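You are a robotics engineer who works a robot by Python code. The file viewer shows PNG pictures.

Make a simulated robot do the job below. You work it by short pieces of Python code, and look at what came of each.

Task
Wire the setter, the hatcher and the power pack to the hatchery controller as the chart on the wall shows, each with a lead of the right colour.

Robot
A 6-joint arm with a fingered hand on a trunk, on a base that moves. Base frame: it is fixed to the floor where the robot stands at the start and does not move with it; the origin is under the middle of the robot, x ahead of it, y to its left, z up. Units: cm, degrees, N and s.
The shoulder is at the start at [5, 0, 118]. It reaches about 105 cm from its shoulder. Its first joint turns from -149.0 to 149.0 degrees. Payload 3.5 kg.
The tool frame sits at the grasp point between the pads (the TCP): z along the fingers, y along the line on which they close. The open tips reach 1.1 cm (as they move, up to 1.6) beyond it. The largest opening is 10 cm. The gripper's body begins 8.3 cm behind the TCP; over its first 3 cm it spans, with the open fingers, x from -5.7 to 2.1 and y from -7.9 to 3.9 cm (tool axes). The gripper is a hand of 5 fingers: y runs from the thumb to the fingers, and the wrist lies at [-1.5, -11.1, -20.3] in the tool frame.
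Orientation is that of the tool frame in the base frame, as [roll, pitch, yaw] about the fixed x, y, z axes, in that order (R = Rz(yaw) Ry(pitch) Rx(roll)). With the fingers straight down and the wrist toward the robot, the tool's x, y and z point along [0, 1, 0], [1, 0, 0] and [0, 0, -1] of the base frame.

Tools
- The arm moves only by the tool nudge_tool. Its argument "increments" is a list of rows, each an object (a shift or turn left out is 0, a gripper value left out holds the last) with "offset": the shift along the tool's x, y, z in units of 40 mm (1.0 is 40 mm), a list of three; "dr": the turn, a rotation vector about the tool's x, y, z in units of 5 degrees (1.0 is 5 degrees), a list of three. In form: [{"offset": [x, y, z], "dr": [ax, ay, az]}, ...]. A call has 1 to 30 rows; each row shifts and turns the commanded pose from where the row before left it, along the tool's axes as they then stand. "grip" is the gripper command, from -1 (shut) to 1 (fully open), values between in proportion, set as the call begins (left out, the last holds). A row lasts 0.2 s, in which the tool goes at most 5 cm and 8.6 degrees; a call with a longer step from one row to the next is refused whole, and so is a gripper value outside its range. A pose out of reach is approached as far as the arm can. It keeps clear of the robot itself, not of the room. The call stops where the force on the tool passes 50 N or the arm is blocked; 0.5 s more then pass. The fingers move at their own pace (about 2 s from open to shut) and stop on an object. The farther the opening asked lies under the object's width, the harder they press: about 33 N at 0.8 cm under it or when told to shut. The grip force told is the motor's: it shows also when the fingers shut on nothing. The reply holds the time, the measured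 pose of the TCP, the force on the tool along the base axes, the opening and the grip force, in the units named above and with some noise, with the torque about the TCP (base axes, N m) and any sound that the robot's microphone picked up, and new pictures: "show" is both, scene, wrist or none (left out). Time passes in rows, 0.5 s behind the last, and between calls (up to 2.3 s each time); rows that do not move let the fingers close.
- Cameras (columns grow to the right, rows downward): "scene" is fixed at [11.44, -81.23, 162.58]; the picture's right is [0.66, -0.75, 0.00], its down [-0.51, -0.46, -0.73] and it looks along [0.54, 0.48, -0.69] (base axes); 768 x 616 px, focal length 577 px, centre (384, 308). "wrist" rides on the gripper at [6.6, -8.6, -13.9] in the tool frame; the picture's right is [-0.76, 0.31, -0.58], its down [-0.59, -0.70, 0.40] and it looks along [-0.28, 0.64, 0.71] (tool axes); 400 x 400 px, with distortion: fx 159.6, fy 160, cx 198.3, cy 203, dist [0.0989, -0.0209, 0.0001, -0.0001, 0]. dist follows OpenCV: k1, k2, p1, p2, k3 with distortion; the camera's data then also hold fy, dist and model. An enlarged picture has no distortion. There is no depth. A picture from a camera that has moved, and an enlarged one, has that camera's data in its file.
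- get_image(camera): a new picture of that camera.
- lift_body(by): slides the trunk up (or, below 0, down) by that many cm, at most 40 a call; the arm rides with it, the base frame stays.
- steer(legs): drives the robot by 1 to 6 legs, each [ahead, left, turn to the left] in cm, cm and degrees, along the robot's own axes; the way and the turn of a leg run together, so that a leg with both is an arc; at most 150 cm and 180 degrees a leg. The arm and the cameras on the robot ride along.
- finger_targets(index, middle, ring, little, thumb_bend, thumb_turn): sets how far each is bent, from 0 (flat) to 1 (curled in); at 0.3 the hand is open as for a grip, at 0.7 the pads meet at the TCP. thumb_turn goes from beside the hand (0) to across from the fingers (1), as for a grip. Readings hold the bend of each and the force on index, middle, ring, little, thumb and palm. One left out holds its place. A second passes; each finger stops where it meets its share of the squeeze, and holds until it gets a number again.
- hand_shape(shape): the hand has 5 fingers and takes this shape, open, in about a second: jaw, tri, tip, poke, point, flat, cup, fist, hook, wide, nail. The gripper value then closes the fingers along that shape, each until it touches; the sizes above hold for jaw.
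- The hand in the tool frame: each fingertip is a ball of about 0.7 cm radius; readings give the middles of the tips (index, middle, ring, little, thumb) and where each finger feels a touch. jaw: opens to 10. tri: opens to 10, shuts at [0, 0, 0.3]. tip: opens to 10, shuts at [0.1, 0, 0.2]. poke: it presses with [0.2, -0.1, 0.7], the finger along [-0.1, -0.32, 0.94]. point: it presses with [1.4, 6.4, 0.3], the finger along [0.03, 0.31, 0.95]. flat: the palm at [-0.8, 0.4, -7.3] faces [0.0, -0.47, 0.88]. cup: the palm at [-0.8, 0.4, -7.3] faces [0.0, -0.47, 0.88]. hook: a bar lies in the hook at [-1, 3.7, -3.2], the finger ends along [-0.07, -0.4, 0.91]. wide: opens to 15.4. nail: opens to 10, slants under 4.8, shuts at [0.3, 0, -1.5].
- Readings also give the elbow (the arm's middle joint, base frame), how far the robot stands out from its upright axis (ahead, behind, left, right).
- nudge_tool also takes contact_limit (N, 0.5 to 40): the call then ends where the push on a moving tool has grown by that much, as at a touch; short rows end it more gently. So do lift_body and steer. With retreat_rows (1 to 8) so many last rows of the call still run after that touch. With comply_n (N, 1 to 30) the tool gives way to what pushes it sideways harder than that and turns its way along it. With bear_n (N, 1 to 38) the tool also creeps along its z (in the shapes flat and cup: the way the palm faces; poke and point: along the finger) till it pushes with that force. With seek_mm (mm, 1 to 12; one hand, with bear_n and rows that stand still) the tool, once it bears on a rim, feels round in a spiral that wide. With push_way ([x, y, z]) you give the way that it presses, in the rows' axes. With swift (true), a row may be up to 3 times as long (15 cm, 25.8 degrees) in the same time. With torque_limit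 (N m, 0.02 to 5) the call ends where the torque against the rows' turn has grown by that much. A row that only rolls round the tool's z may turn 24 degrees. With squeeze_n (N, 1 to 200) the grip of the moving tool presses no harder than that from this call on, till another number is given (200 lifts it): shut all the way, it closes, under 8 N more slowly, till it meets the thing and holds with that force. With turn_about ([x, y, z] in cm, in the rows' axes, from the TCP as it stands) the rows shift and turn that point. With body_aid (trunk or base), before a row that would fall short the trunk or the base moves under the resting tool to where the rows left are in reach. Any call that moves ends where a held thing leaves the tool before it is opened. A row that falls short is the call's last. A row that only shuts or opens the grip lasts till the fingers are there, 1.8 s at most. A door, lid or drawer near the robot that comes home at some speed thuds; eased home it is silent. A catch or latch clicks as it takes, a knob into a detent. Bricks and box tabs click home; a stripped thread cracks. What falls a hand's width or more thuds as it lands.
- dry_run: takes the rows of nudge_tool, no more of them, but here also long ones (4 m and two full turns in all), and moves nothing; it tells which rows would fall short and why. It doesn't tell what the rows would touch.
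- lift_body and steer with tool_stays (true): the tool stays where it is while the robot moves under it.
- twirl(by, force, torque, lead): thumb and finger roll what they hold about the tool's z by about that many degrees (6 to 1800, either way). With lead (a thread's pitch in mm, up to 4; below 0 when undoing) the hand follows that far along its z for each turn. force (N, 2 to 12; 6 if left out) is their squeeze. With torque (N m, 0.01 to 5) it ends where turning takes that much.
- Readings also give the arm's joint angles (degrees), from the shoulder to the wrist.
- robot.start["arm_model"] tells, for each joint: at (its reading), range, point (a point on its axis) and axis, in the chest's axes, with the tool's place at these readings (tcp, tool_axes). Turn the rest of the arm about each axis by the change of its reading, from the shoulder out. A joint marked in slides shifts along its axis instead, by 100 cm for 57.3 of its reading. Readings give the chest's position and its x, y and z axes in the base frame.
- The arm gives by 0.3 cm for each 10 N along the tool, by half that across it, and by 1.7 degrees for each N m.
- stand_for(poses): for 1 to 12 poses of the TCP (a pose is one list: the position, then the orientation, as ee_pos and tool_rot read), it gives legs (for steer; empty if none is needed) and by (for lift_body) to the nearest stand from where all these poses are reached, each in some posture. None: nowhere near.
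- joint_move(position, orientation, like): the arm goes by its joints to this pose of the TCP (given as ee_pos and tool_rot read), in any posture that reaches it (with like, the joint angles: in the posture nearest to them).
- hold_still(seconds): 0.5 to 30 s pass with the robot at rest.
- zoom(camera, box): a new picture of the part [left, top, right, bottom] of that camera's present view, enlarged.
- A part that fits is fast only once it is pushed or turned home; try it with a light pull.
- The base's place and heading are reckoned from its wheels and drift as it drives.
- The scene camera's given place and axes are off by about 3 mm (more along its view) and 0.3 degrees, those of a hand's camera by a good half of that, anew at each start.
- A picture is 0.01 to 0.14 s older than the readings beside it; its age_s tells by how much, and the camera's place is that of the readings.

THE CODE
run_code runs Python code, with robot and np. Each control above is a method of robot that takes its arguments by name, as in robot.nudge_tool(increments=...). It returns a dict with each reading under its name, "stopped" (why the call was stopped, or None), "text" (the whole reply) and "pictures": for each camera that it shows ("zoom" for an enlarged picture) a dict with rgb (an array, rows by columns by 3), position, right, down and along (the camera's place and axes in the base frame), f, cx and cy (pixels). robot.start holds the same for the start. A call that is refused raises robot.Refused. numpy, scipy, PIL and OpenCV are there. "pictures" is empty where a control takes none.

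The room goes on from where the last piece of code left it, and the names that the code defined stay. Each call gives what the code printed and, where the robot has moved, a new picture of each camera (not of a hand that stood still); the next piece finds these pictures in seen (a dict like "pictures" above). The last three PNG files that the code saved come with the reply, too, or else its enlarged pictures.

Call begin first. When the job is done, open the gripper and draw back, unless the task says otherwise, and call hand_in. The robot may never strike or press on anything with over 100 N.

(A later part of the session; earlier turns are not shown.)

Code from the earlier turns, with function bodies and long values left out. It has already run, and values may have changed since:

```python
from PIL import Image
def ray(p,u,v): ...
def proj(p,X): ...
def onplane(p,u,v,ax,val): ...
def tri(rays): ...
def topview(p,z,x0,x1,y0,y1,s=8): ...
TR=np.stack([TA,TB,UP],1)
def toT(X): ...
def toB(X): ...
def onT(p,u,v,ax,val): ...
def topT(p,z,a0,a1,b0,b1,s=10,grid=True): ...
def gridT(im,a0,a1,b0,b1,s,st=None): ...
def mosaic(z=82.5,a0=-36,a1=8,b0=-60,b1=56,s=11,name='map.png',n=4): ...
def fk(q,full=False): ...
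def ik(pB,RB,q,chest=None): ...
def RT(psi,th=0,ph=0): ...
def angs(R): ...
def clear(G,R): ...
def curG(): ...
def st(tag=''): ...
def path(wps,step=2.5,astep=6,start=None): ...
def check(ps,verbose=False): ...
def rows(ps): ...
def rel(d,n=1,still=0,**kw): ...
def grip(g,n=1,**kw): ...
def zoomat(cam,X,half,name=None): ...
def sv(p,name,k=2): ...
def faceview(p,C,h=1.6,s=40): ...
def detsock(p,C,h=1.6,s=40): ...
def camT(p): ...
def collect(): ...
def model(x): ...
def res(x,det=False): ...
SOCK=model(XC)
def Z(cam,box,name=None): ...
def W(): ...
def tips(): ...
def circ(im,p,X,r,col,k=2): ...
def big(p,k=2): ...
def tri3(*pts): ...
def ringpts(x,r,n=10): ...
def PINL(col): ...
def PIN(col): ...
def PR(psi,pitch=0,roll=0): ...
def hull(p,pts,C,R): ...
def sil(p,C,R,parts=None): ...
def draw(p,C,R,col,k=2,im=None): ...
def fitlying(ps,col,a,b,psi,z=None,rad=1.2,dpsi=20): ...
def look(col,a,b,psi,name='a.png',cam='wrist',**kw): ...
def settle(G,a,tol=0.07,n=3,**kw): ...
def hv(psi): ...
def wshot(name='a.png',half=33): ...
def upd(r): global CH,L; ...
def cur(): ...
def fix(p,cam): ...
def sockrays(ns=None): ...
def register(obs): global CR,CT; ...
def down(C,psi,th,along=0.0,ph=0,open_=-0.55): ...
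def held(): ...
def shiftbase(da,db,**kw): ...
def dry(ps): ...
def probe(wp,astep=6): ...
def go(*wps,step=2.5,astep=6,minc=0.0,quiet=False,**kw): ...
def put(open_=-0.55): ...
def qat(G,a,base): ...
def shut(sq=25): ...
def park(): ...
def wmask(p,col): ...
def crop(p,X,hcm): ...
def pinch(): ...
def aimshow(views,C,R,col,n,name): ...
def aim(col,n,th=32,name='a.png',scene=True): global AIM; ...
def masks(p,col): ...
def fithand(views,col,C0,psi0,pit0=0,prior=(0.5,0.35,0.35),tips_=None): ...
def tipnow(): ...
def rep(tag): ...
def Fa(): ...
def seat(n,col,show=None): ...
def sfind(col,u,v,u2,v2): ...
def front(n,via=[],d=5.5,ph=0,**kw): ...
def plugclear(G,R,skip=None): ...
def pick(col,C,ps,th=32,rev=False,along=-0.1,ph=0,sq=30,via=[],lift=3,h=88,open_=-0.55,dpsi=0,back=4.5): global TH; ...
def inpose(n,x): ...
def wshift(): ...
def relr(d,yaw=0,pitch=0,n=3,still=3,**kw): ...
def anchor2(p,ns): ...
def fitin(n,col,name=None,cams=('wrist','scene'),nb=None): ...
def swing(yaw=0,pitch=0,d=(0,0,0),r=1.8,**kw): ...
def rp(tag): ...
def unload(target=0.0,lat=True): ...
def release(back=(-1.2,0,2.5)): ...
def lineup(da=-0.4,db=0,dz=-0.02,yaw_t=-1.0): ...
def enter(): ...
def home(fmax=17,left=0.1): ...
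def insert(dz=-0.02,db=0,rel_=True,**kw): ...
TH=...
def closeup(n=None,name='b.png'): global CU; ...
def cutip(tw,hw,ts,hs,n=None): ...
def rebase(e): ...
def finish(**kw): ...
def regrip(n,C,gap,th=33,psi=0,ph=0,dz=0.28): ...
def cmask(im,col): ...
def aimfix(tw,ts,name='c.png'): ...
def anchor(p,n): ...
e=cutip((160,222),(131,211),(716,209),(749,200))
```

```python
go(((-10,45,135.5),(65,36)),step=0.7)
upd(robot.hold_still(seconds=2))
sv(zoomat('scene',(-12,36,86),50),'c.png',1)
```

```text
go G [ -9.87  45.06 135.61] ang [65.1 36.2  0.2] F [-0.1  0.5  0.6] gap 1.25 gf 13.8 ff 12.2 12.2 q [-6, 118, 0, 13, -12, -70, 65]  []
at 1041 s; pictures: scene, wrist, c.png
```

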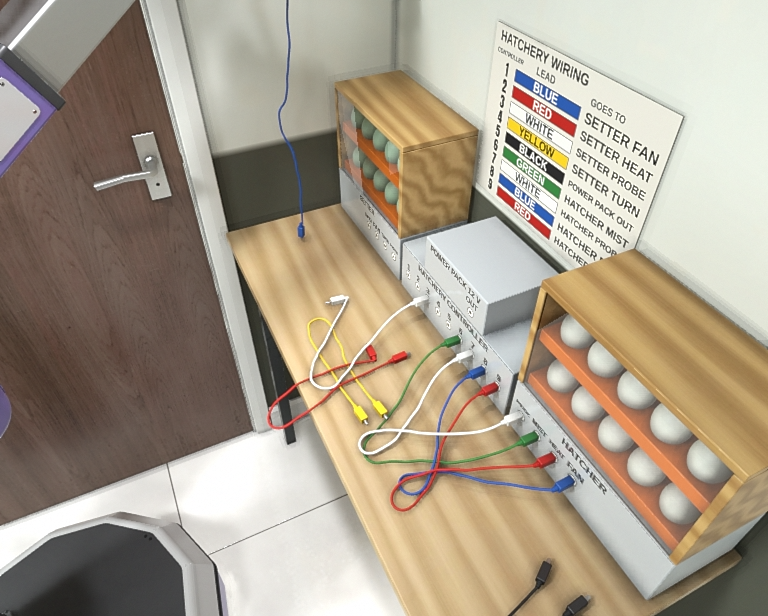

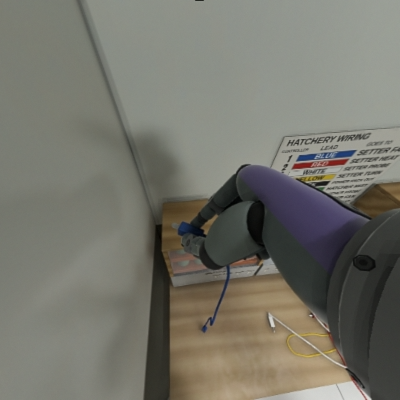

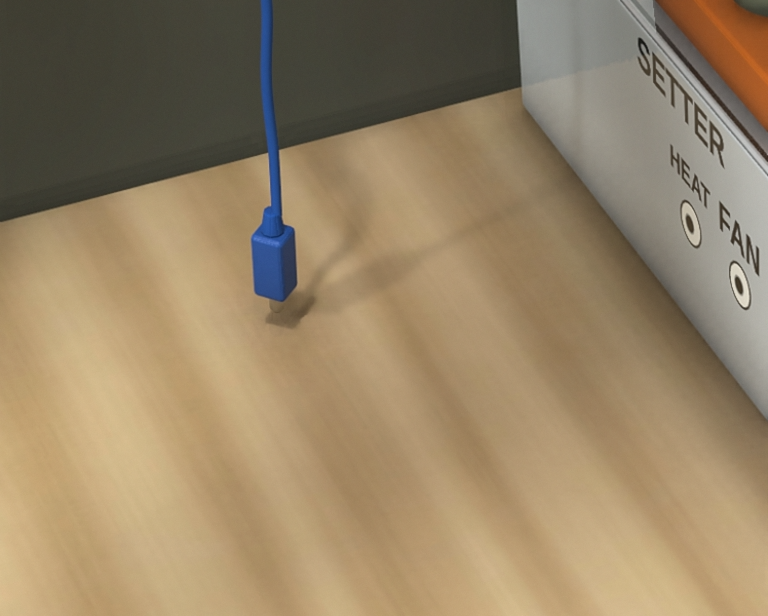

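```python
go(((-9,43,134),(62,36)),((-14,37,127),(50,36)),((-16,33,113),(25,32)),((-11,31.5,97),(5,32)),step=1.2,astep=3)
front('sFAN',via=[((-7,31.3,91),(0,32))],d=5.4)
p=aim('blue','sFAN',th=TH,name='c.png')
```

```text
go G [-11.02  31.21  97.  ] ang [ 4.8 31.9 -0.3] F [-0.4 -0.8  0.2] gap 1.26 gf 13.6 ff 11.9 11.9 q [-8, 86, 0, 10, -48, -81, 133]  []
go G [-5.56 31.51 87.32] ang [ 0.3 32.2  0.1] F [-0.1 -0.7 -0.2] gap 1.4 gf 13.8 ff 12.4 12.4 q [-6, 79, 0, 15, -48, -78, 140]  []
aim sFAN anchors None [ 0.01 -0.    0.  ] C-pinch [ 0.12  0.08 -0.78] ang [-1.5  2.7 -1.6] tip-sock [-2.75  0.32  0.15]
at 1055 s; pictures: scene, wrist, c.png
```

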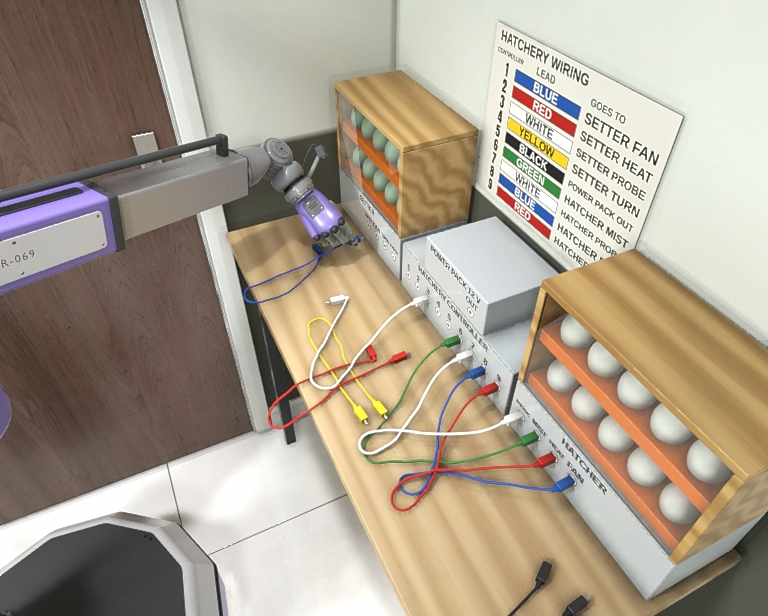

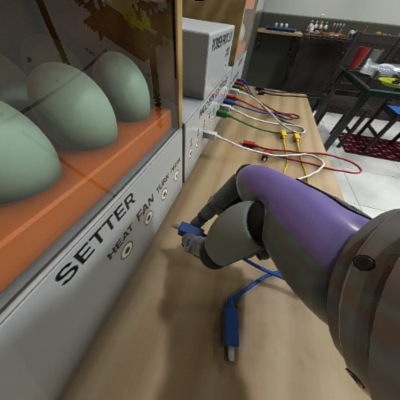

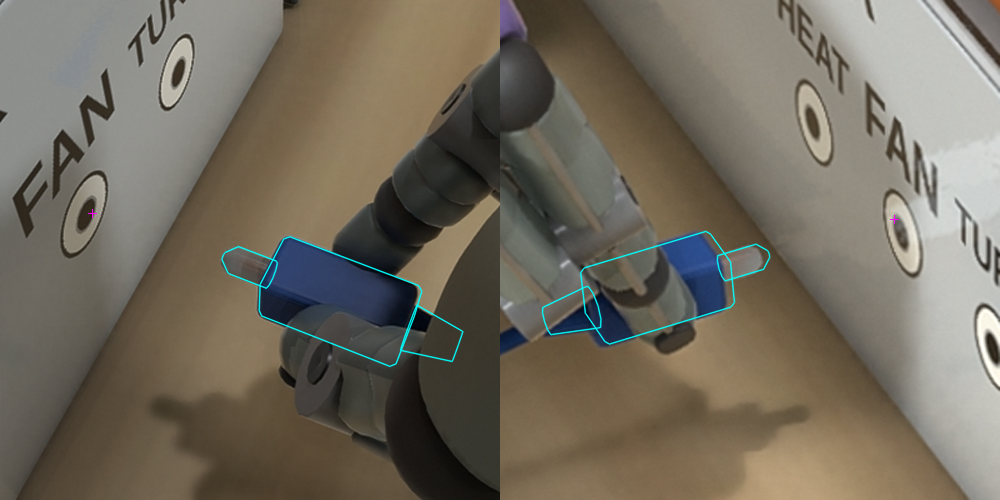

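```python
def anchor(p,n):
    o=toT(p['position'])
    for da in(0,0.15,-0.15,0.3,-0.3,0.45):
        D=detsock(p,SOCK[n]+[da,0,0],h=2.0)
        if D is not None:
            d=(D-o)/np.linalg.norm(D-o);s=SOCK[n]-D;s=s-d*(d@s)
            q=dict(p);q['position']=p['position']+TR@s;return q,s
    return p,None
aim('blue','sFAN',th=TH,name='c.png')
AIM['an']=(AIM['an'][0],min(AIM['an'][1],2),0)
lineup(da=-0.45);closeup();print(tipnow()-SOCK[AIM['n']])
```

```text
aim sFAN anchors [-0.2  -0.28  0.06] [ 0.01 -0.    0.  ] C-pinch [-0.1  -0.12 -0.61] ang [-1.9  2.6 -1.5] tip-sock [-2.98  0.1   0.32]
[-0.53  0.06 -0.03]
at 1059 s; pictures: scene, wrist, c.png, b.png
```

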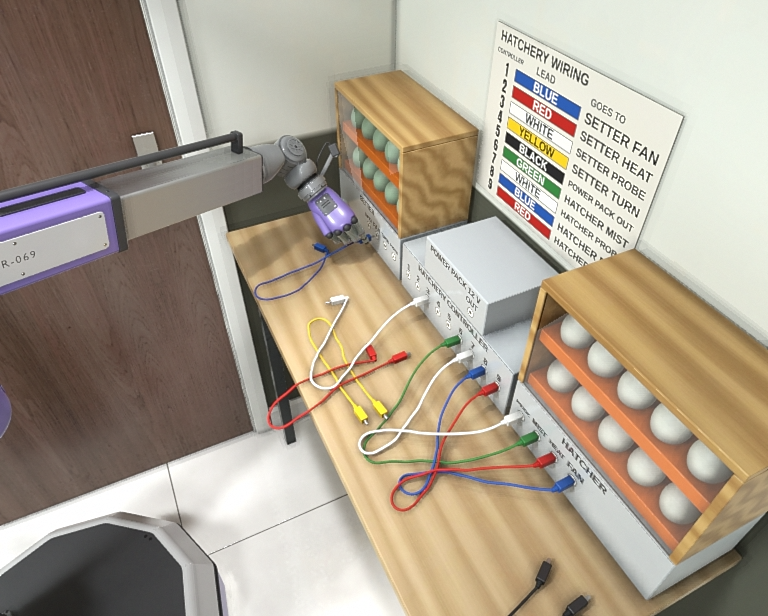

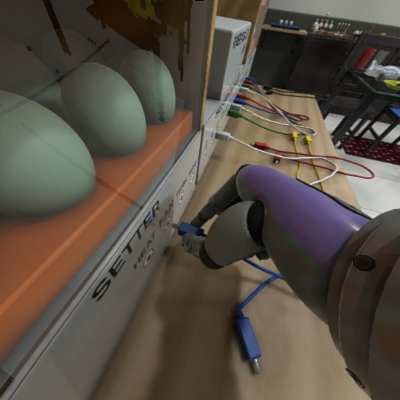

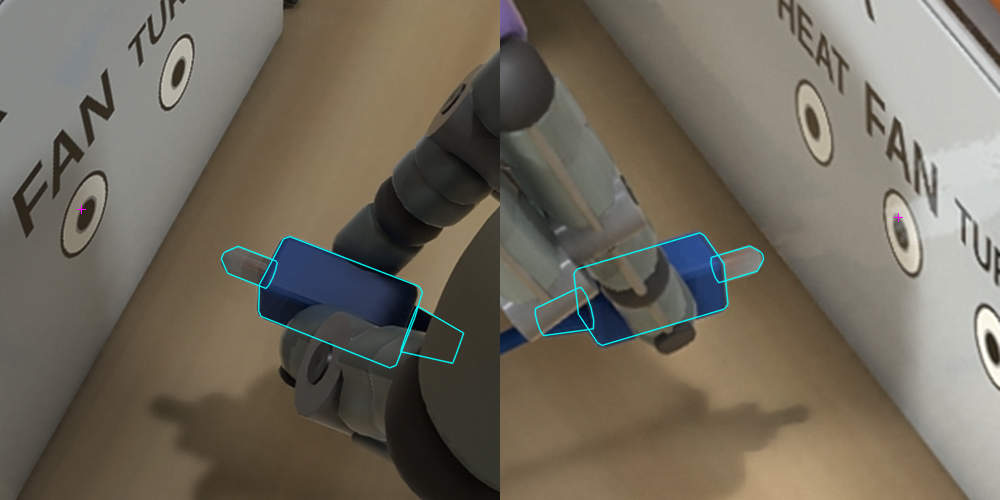

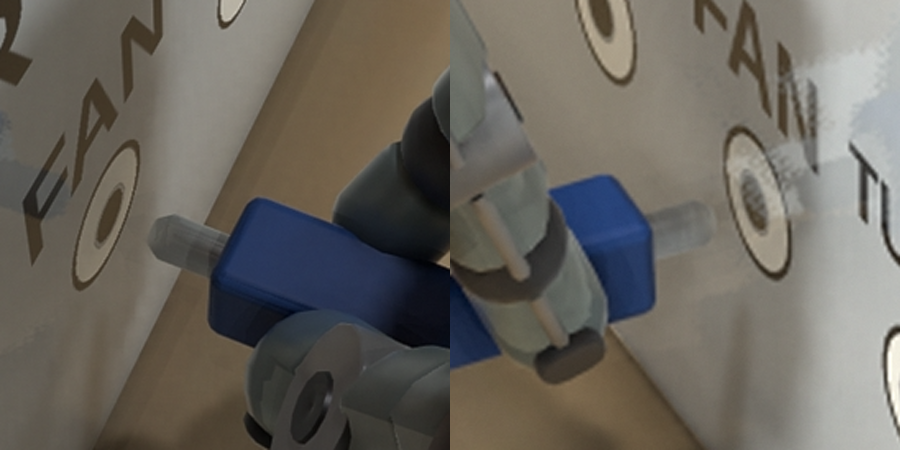

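```python
e=cutip((148,232),(109,216),(715,219),(753,206))
relr((0.2,-e[1],-e[2]),n=2);rebase([e[0]+0.2,0,0])
enter();finish()
```

```text
tip [-0.48  0.   -0.04] [0.0, 0.0]
enter tip [ 0.34 -0.   -0.04] F [-1.3 -0.2 -0.5] ff 28.1 27.8 tips [0.08, 1.24, 0.34] [0.27, -0.79, 0.24] stopped in row 14: the force on the tool []
  d 0.50 F [-6.  -0.9  0.4] tx 0.12
  d 0.52 F [-8.5 -1.4  0.8] tx 0.12
  d 0.59 F [-11.6  -1.3   1.3] tx 0.00
  d 1.01 F [-9.5 -2.1  1. ] tx 0.00
  d 1.00 F [-10.5  -2.1   0.7] tx 0.00
  d 1.15 F [-14.8  -2.8   2. ] tx 0.10
  d 1.47 F [-16.   -1.8   0.4] tx -0.24
  d 1.57 F [-17.5  -0.7   1.7] tx -0.31
pull G-S [-1.27  0.38  0.51] F [2.4 0.1 0.7] M [-0.03 -0.01  0.06] ff 27.5 27.9 tips [0.05, 1.27, 0.36] [0.12, -0.82, 0.2] 
back G-S [-0.95  0.45  0.64] F [-7.4 -1.8  1.5] M [ 0.01 -0.01 -0.1 ] ff 29.0 27.7 tips [0.05, 1.39, 0.32] [-0.09, -0.71, 0.28] 
seat sFAN blue gap 0.03 side 0.01 roll -3
at 1093 s; pictures: scene, wrist, b.png
```

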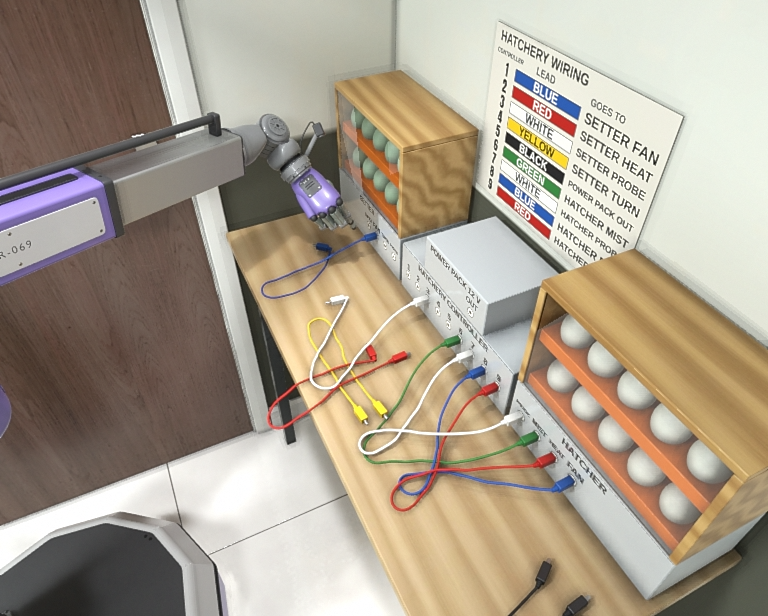

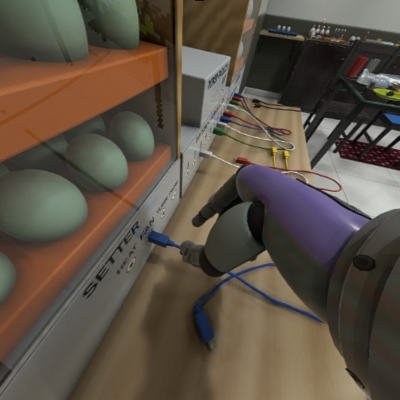

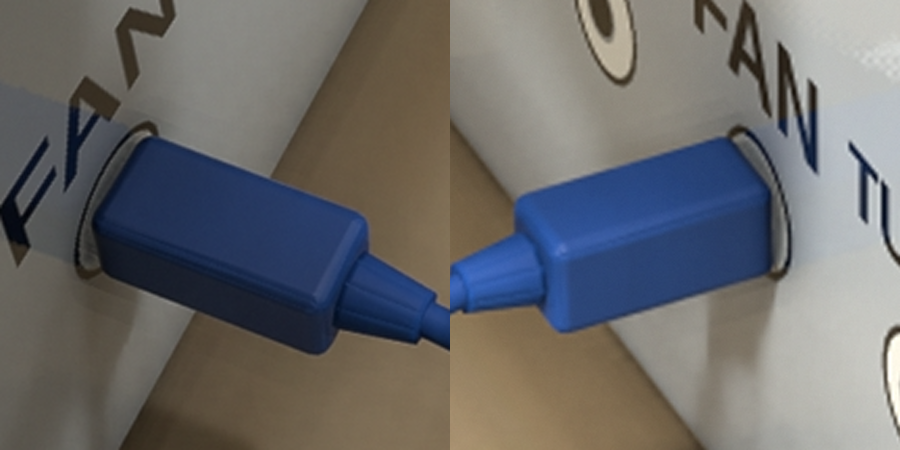

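```python
Cw,pw_=sfind('white',337,299,326,302);Cb,pb_=sfind('blue',321,247,315,243)
Image.fromarray(topT(zoomat('scene',(-16,18,82),105),82.3,-34,3,-8,45,18)).save('a.png')
for C,ps in((Cw,pw_%360),(Cb,pb_)):
    for d in(0,-15): print(ps+d,clear(C+[0,0,.7],RT(ps+d,32)),plugclear(C+[0,0,.7],RT(ps+d,32)),qat(C+[0,0,.7],(ps+d,32),(-85.6,5.8)))
print(clear(Cw+[0,0,.7],RT(pw_%360-180,10)),qat(Cw+[0,0,.7],(pw_%360-180,10),(-85.6,5.8)))
```

```text
look scene white [-14.48  19.43  82.3 ] 173.3 fill 0.93
look scene blue [-10.92  37.49  82.3 ] 135.2 fill 0.96
173.27234418840533 (np.float64(-2.7), 'pp', 13) ((4.5, '3', 11), (4.7, '3', 11, 5)) [24, 77, 0, 18, 41, -101, -74]
158.27234418840533 (np.float64(0.9), 'pp', 13) ((4.8, '3', 11), (4.4, '3', 10, 8)) [26, 76, 0, 16, 45, -92, -65]
135.2064462273499 (np.float64(1.3), 'table', 8) ((-0.1, 'sFAN', 9), (0.1, 'sFAN', 9, 4)) [12, 76, 0, 15, 49, -66, -41]
120.20644622734989 (np.float64(1.3), 'table', 8) ((0.5, 'sFAN', 9), (-0.8, 'sFAN', 9, 6)) [12, 75, 0, 13, 48, -53, -30]
(np.float64(2.2), 'table', 3) [3, 77, 0, 12, -37, -88, 125]
at 1093 s; pictures: a.png
```

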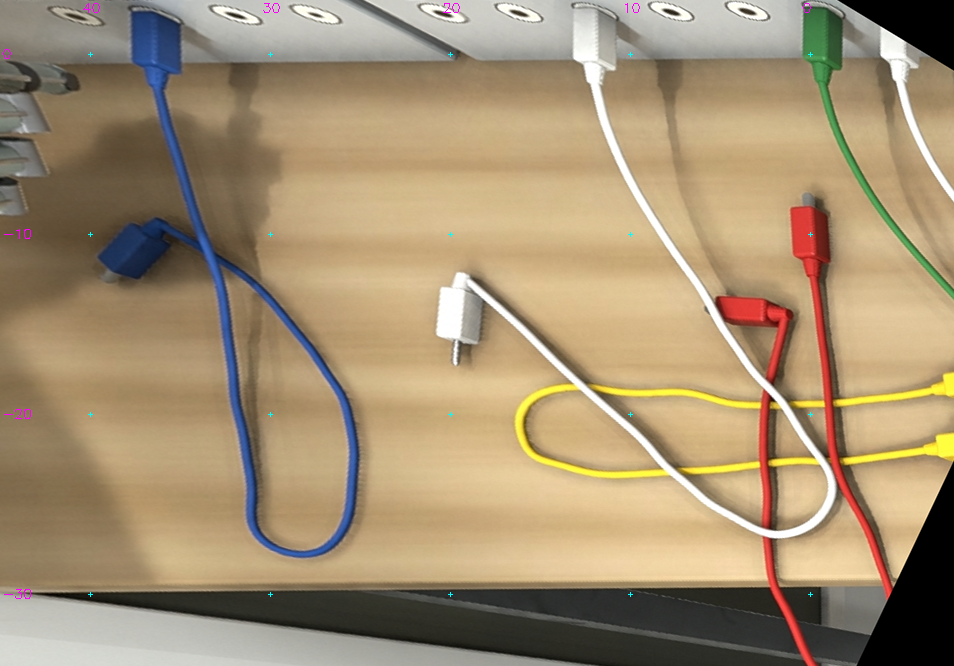

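```python
go(((-14,27,94),(20,25)),((-16,19,90),(90,10)),quiet=True)
grip(-0.92,n=1,squeeze_n=8)
go(((-15.9,17.4,85),(90,10)),((-15.9,17.4,83.6),(90,10)),step=0.8)
rel((0,0,-0.9),n=9,contact_limit=4.5);st('down');rel((0,0,0.12))
wshot('a.png',45)
go(((-15.6,20.5,curG()[0][2]),(90,10)),((-14.6,22.3,curG()[0][2]),(90,10)),step=0.3,contact_limit=6)
rel((-0.5,-0.5,0),n=2);rel((0,0,4),n=5)
go(((-15,15,88),(90,20)),quiet=True);wshot('b.png',70)
```

```text
go G [-15.98  17.49  83.49] ang [89.7 10.2 -0.4] F [-0.6 -0.6 -0.2] gap 0.41 gf 0.1 ff 0.0 0.0 q [17, 75, 0, 4, 7, -37, 5]  []
down G [-15.95  17.61  82.89] ang [89.7 10.1 -0.4] F [0.1 0.8 0.9] gap 1.62 gf 0.0 ff 0.0 0.1 q [17, 74, 0, 5, 7, -36, 5] STOP stopped in row 9: the force on the tool changed by as much as was asked; the commanded pose now lies on the row's line, as far along as the tool got []
go G [-14.84  22.38  82.96] ang [90.2 10.2  0.2] F [-0.5  0.1 -0.8] gap 0.52 gf 0.1 ff 0.0 0.0 q [13, 75, 0, 6, 3, -37, 12]  []
at 1113 s; pictures: scene, wrist, a.png, b.png
```

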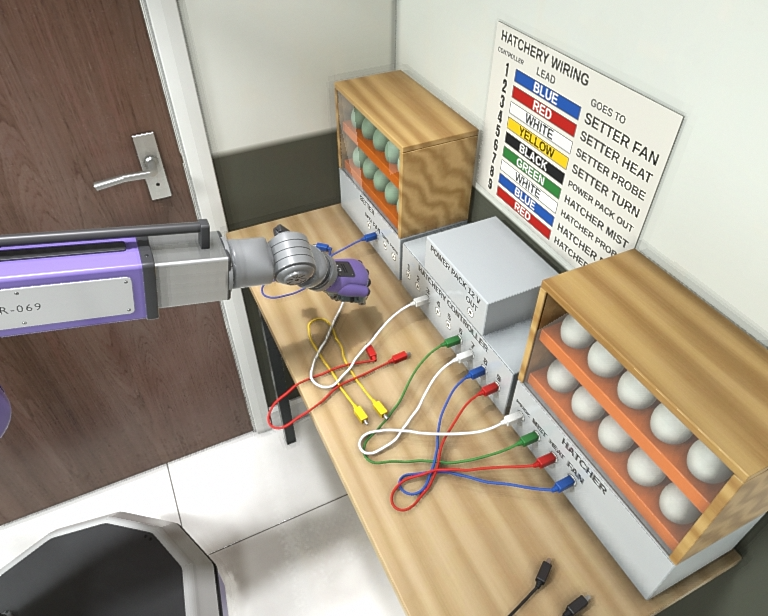

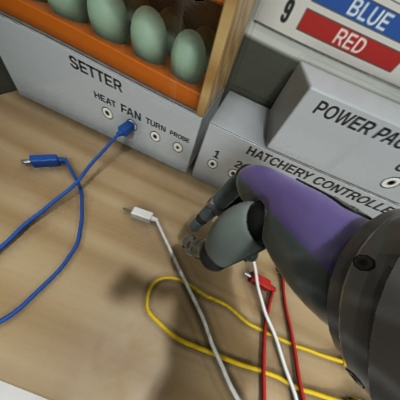

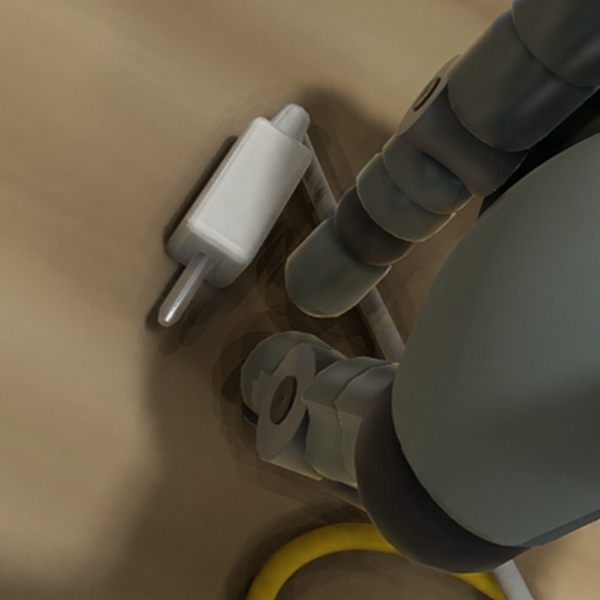

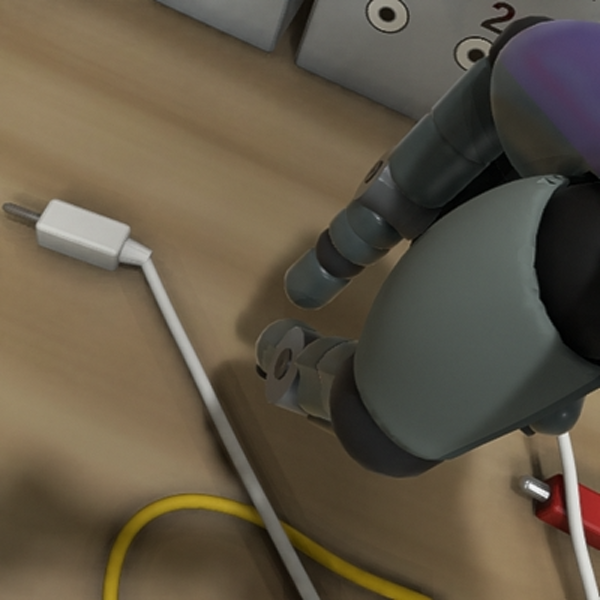

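```python
pw=W();X=onT(pw,141,215,2,82.3);Y=onT(pw,124,210,2,82.3);h=np.degrees(np.arctan2(Y[1]-X[1],Y[0]-X[0]));print(X,h)
grip(-0.55)
C,ps=look('white',X[0],X[1],h,None)
if pick('white',C,ps,h=88):
    front('sPROBE',via=[((-11,22,90),(60,32)),((-8,23,89),(10,32))],d=5.8)
    aim('white','sPROBE',th=TH,name='c.png')
```

```text
[-12.57  22.06  82.3 ] 98.78822537878058
look wrist white [-12.46  21.94  82.3 ] 95.2 fill 0.97
look wrist white [-12.44  22.    82.3 ] 95.1 fill 0.98
down G [-12.05  21.82  83.1 ] ang [95.1 32.3  0. ] F [-0.5  0.9  2.5] gap 2.26 gf 0.0 ff 0.0 1.9 q [22, 73, 0, 8, 45, -42, -19] STOP stopped in row 11: the force on the tool changed by as much as was asked; the commanded pose now lies on the row's line, as far along as the tool got []
shut G [-11.98  21.96  83.02] ang [95.2 32.2 -0.4] F [0.2 0.7 0.8] gap 1.25 gf 13.4 ff 12.4 12.5 q [22, 73, 0, 8, 45, -41, -19]  []
  tips [0.1, 1.55, 0.23] [0.07, -0.67, 0.24]
lift G [-12.05  21.91  85.85] ang [95.1 32.1 -0.4] F [ 0.2 -0.  -0.5] gap 1.25 gf 13.3 ff 12.3 12.4 q [22, 75, 0, 7, 43, -43, -16]  []
held True
go G [-6.25 22.96 87.3 ] ang [ 0.1 32.2  0. ] F [1.  0.7 0.8] gap 1.22 gf 13.7 ff 11.5 11.5 q [0, 78, 0, 12, -49, -73, 137]  []
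aim sPROBE anchors [-0.2  -0.08 -0.06] [-0.02  0.03  0.02] C-pinch [-0.06  0.08 -0.7 ] ang [-4.5 -1.3 -0.8] tip-sock [-3.23 -0.18  0.16]
at 1132 s; pictures: scene, wrist, a.png, b.png, c.png
```

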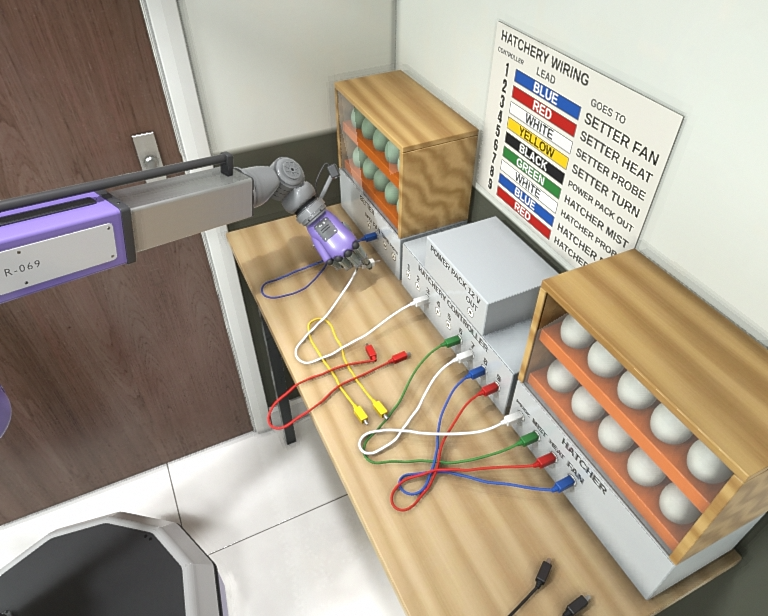

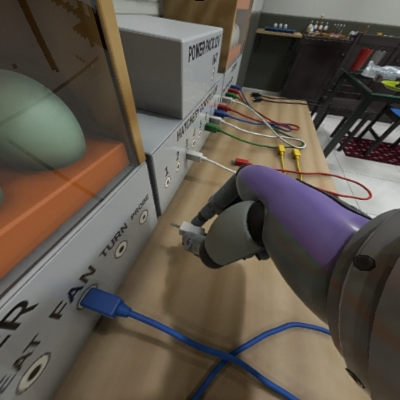

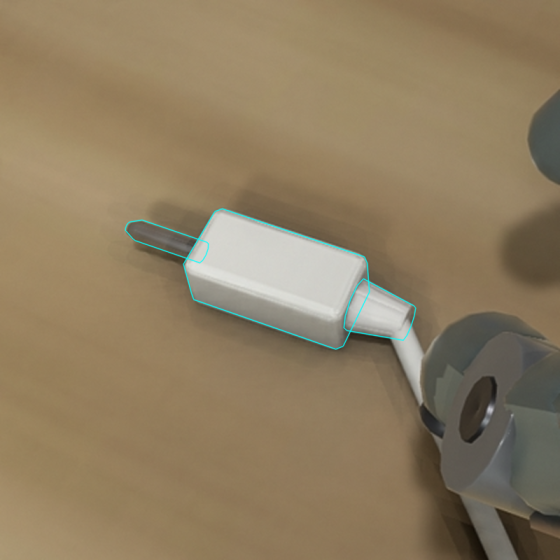

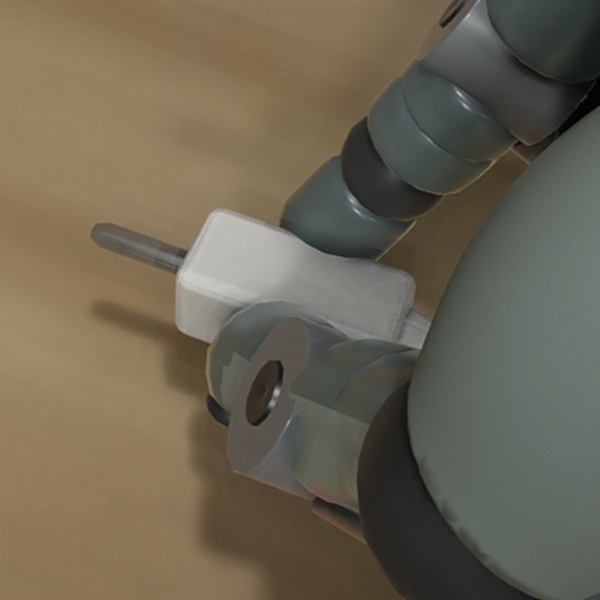

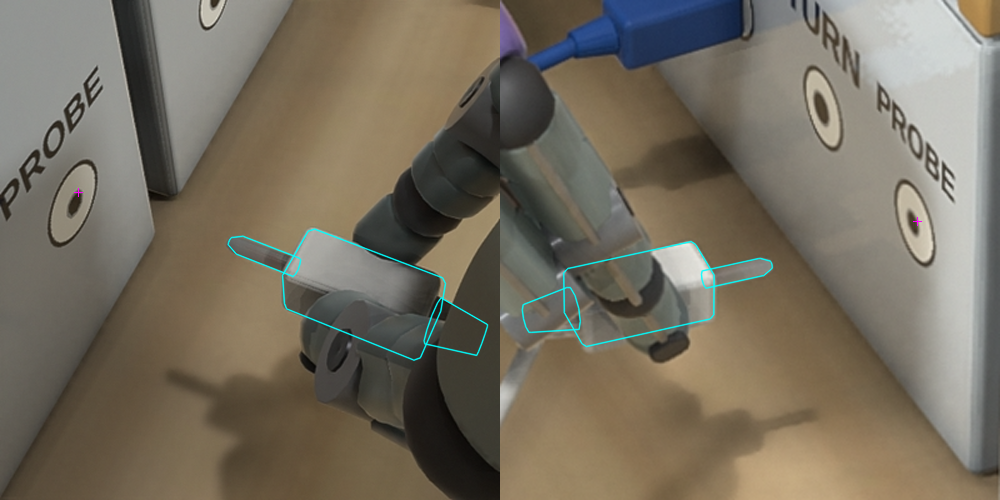

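```python
lineup(da=-0.4);closeup();print(tipnow()-SOCK[AIM['n']])
```

```text
[-0.31 -0.02 -0.02]
at 1136 s; pictures: scene, wrist, b.png
```

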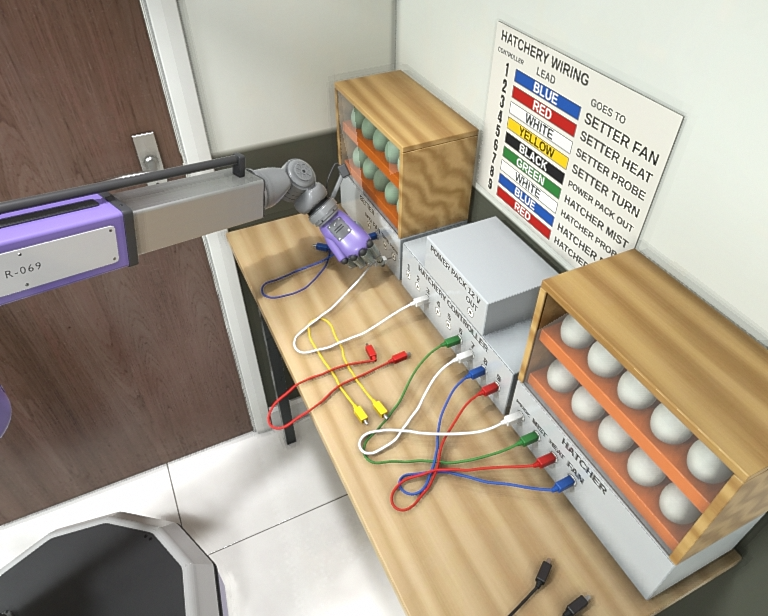

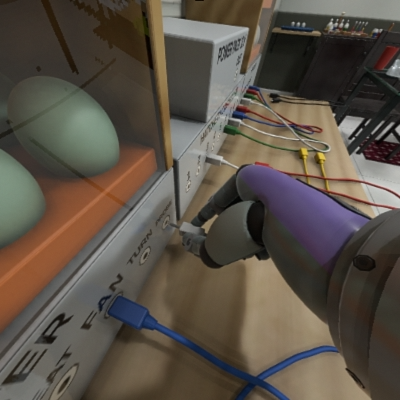

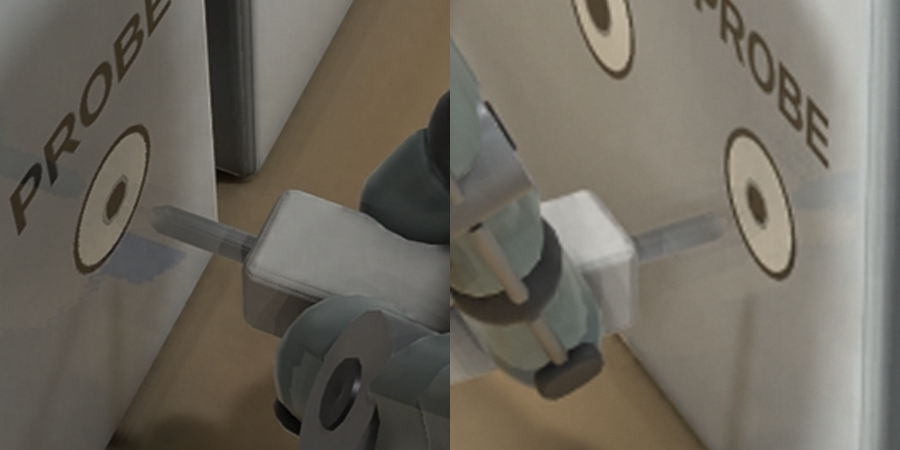

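```python
e=cutip((149,213),(115,201),(727,225),(757,205))
relr((0.15,-e[1],-e[2]),n=2);rebase([e[0]+0.15,0,0]);closeup(name='a.png')
rel((1.1,0,-0.02),n=14,contact_limit=5.5);rep('enter')
finish(left=0.05)
```

```text
tip [-0.4  -0.06 -0.1 ] [0.01, 0.01]
enter tip [0.81 0.16 0.07] F [-3.2  0.9  0. ] ff 24.8 25.0 tips [0.11, 1.38, 0.28] [0.24, -0.71, 0.22]  []
  d 0.94 F [-8.7 -1.1 -0.8] tx -0.07
  d 0.95 F [-13.2  -2.   -0.5] tx -0.07
  d 1.14 F [-13.9  -0.9   0.2] tx -0.05
  d 1.19 F [-17.4  -0.1  -1.2] tx -0.14
  eased [-7.1 -2.6 -0.7]
  d 1.51 F [-11.2  -2.7  -1.2] tx 0.12
  d 1.57 F [-12.4  -3.   -0.6] tx 0.12
  d 1.64 F [-17.   -2.5  -1.2] tx -0.05
pull G-S [-1.39  0.42  0.56] F [ 2.9 -1.9  1.9] M [ 0.01 -0.02  0.06] ff 27.7 26.0 tips [0.15, 1.37, 0.23] [0.43, -0.76, 0.24] 
back G-S [-1.14  0.46  0.65] F [-7.6 -1.9  0.5] M [-0.03  0.04 -0.03] ff 28.5 26.2 tips [0.15, 1.37, 0.23] [0.09, -0.84, 0.28] 
seat sPROBE white gap 0.01 side -0.01 roll 1
at 1168 s; pictures: scene, wrist, a.png, b.png
```

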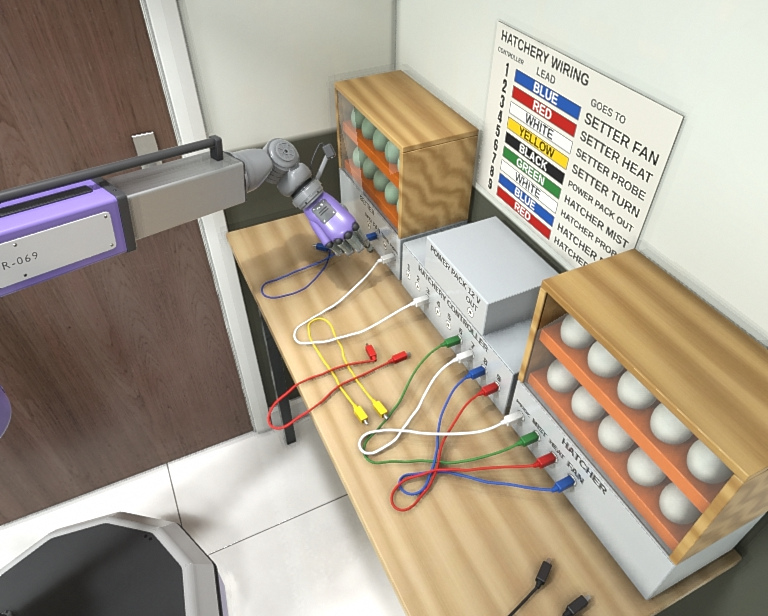

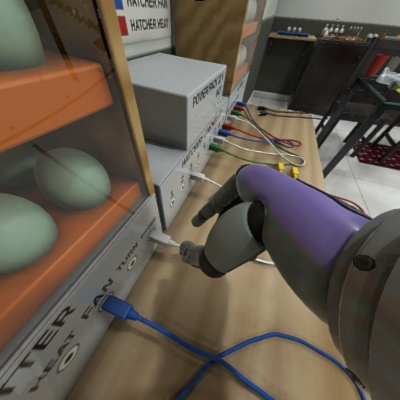

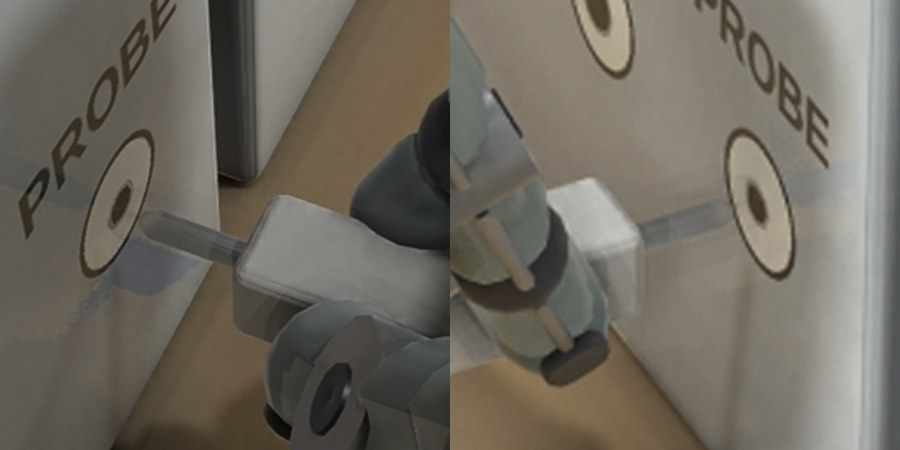

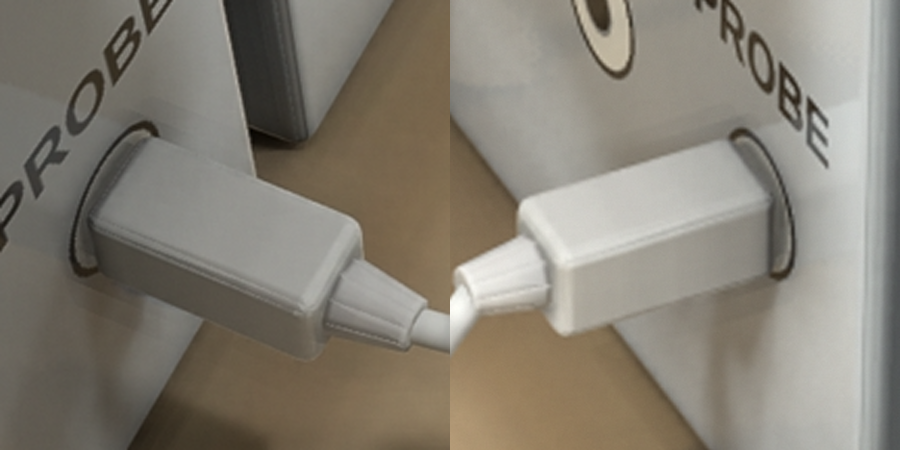

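```python
def sweep(P,psi,th=10):
    grip(-0.92,n=1,squeeze_n=8)
    go(((P[0][0],P[0][1],87),(psi,th)),((P[0][0],P[0][1],83.6),(psi,th)),step=1,quiet=True)
    rel((0,0,-0.9),n=9,contact_limit=4.5);st('down');rel((0,0,0.12));z=curG()[0][2]
    go(*[((p[0],p[1],z),(psi,th)) for p in P[1:]],step=0.3,contact_limit=6)
    d=np.r_[np.array(P[-2])-P[-1],0];rel(d/np.linalg.norm(d)*0.7,n=2);rel((0,0,4.5),n=5);grip(-0.55)
go(((-12,30,94),(30,20)),((-13.5,36,92),(70,10)),quiet=True)
sweep([(-13.2,36.3),(-12.3,38.6),(-11.6,41.2)],70)
go(((-12,36,90),(80,25)),quiet=True);pw=W();sv(zoomat('wrist',(-10,41,82.3),60),'a.png',1.5)
```

```text
down G [-13.38  36.24  83.  ] ang [69.9 10.2  0.3] F [-0.2  0.9  2.6] gap 1.48 gf 0.0 ff 0.0 2.2 q [-4, 76, 0, 9, -28, -47, 64] STOP stopped in row 9: the force on the tool changed by as much as was asked; the commanded pose now lies on the row's line, as far along as the tool got []
go G [-11.52  41.45  83.13] ang [69.9  9.9 -0.3] F [ 0.  -0.9 -0.4] gap 1.55 gf 0.1 ff 0.1 0.1 q [-7, 77, 0, 11, -30, -49, 68]  []
at 1188 s; pictures: scene, wrist, a.png
```

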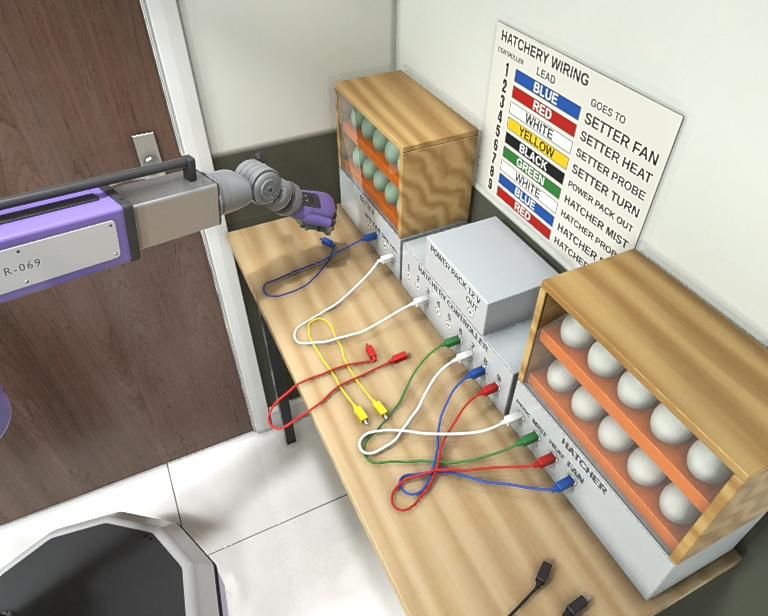

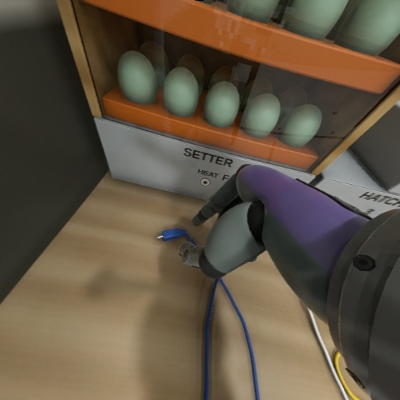

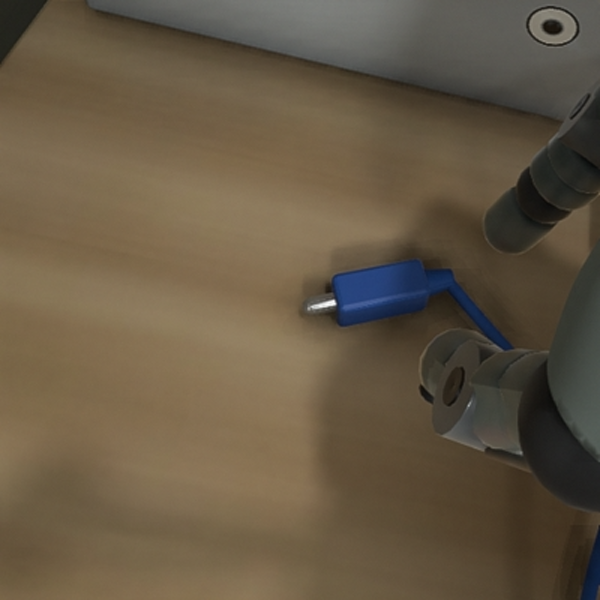

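```python
X=onT(pw,172,234,2,82.3);C,ps=look('blue',X[0],X[1],115,'a.png')
for th in(32,25,5):
    for d in(0,-12): print(th,ps+d,clear(C+[0.25,0,.7],RT(ps+d,th)),plugclear(C+[0.25,0,.7],RT(ps+d,th)))
```

```text
look wrist blue [-9.03 38.63 82.3 ] 116.7 fill 0.95
32 116.68378130509697 (np.float64(1.3), 'table', 8) ((-0.7, 'sFAN', 9), (-0.5, 'sFAN', 9, 4))
32 104.68378130509697 (np.float64(1.3), 'table', 8) ((0.2, 'sFAN', 9), (-0.7, 'sFAN', 9, 5))
25 116.68378130509697 (np.float64(1.8), 'table', 7) ((0.3, 'sFAN', 9), (0.6, 'sFAN', 9, 4))
25 104.68378130509697 (np.float64(1.8), 'table', 7) ((0.9, 'sFAN', 9), (0.3, 'sFAN', 9, 5))
5 116.68378130509697 (np.float64(2.2), 'table', 3) ((2.9, 'sFAN', 8), (3.0, 'sFAN', 8, 5))
5 104.68378130509697 (np.float64(2.2), 'table', 3) ((2.8, 'sFAN', 8), (2.4, 'sFAN', 8, 6))
at 1188 s; pictures: a.png
```

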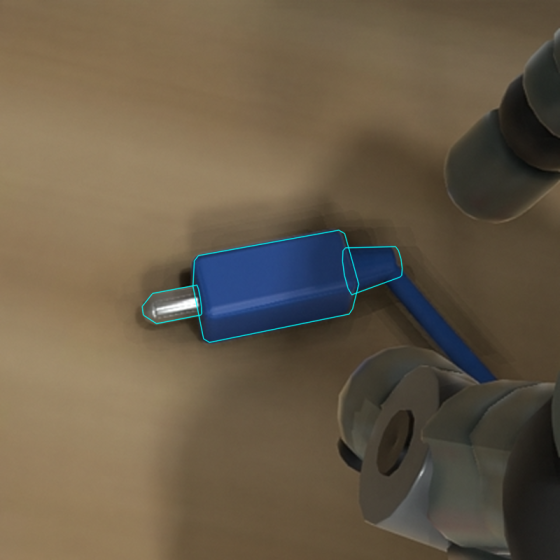

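```python
if pick('blue',C,ps,th=5,sq=25,h=89,lift=1.5,back=3.5):
    go(((-12,42,84.5),(95,5)),((-13,42,84),(75,5)),step=0.7,astep=4)
    put()
    go(((-14,37,89.5),(75,32)),quiet=True)
    C,ps=look('blue',-13,42,75,'c.png');print(plugclear(C+[0.25,0,.7],RT(ps,32)),clear(C+[0.25,0,.7],RT(ps,32)))
```

```text
look wrist blue [-8.83 38.49 82.3 ] 116.8 fill 0.96
down G [-8.94 38.62 83.02] ang [116.7   5.2   0.1] F [0.6 0.  0.6] gap 2.23 gf 0.0 ff 0.0 0.6 q [3, 78, 0, 12, 12, -42, -11] STOP stopped in row 11: the force on the tool changed by as much as was asked; the commanded pose now lies on the row's line, as far along as the tool got []
shut G [-8.94 38.63 83.02] ang [116.7   5.2  -0. ] F [-0.2 -0.2  0.8] gap 0.78 gf 25.0 ff 23.9 23.9 q [3, 78, 0, 12, 12, -42, -11]  []
  tips [0.11, 1.48, 0.31] [0.06, -0.58, 0.17]
lift G [-8.88 38.5  84.25] ang [116.7   5.2   0.1] F [-0.1 -0.1 -0.8] gap 0.76 gf 25.3 ff 24.2 24.2 q [3, 79, 0, 12, 12, -43, -11]  []
held True
go G [-12.7   41.96  84.16] ang [75.1  5.1 -0.4] F [-0.5 -0.5  0.5] gap 0.76 gf 25.3 ff 24.2 24.2 q [-8, 78, 0, 11, -30, -52, 61]  []
put G [-12.9   42.01  83.  ] ang [75.4  4.7 -0.5] F [ 0.5 -0.7  1.2] gap 0.77 gf 24.8 ff 24.0 23.9 q [-8, 77, 0, 11, -30, -51, 62] STOP stopped in row 14: the force on the tool changed by as much as was asked; the commanded pose now lies on the row's line, as far along as the tool got []
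up G [-12.81  42.2   86.34] ang [75.4  4.7 -0.5] F [ 0.3 -0.3 -0.1] gap 2.59 gf 0.2 ff 0.0 0.0 q [-9, 80, 0, 11, -29, -53, 60]  []
look wrist blue [-12.46  42.08  82.3 ] 86.4 fill 0.96
((6.6, 'sFAN', 9), (2.4, 'sFAN', 9, 10)) (np.float64(1.3), 'table', 8)
at 1211 s; pictures: scene, wrist, a.png, b.png, c.png
```

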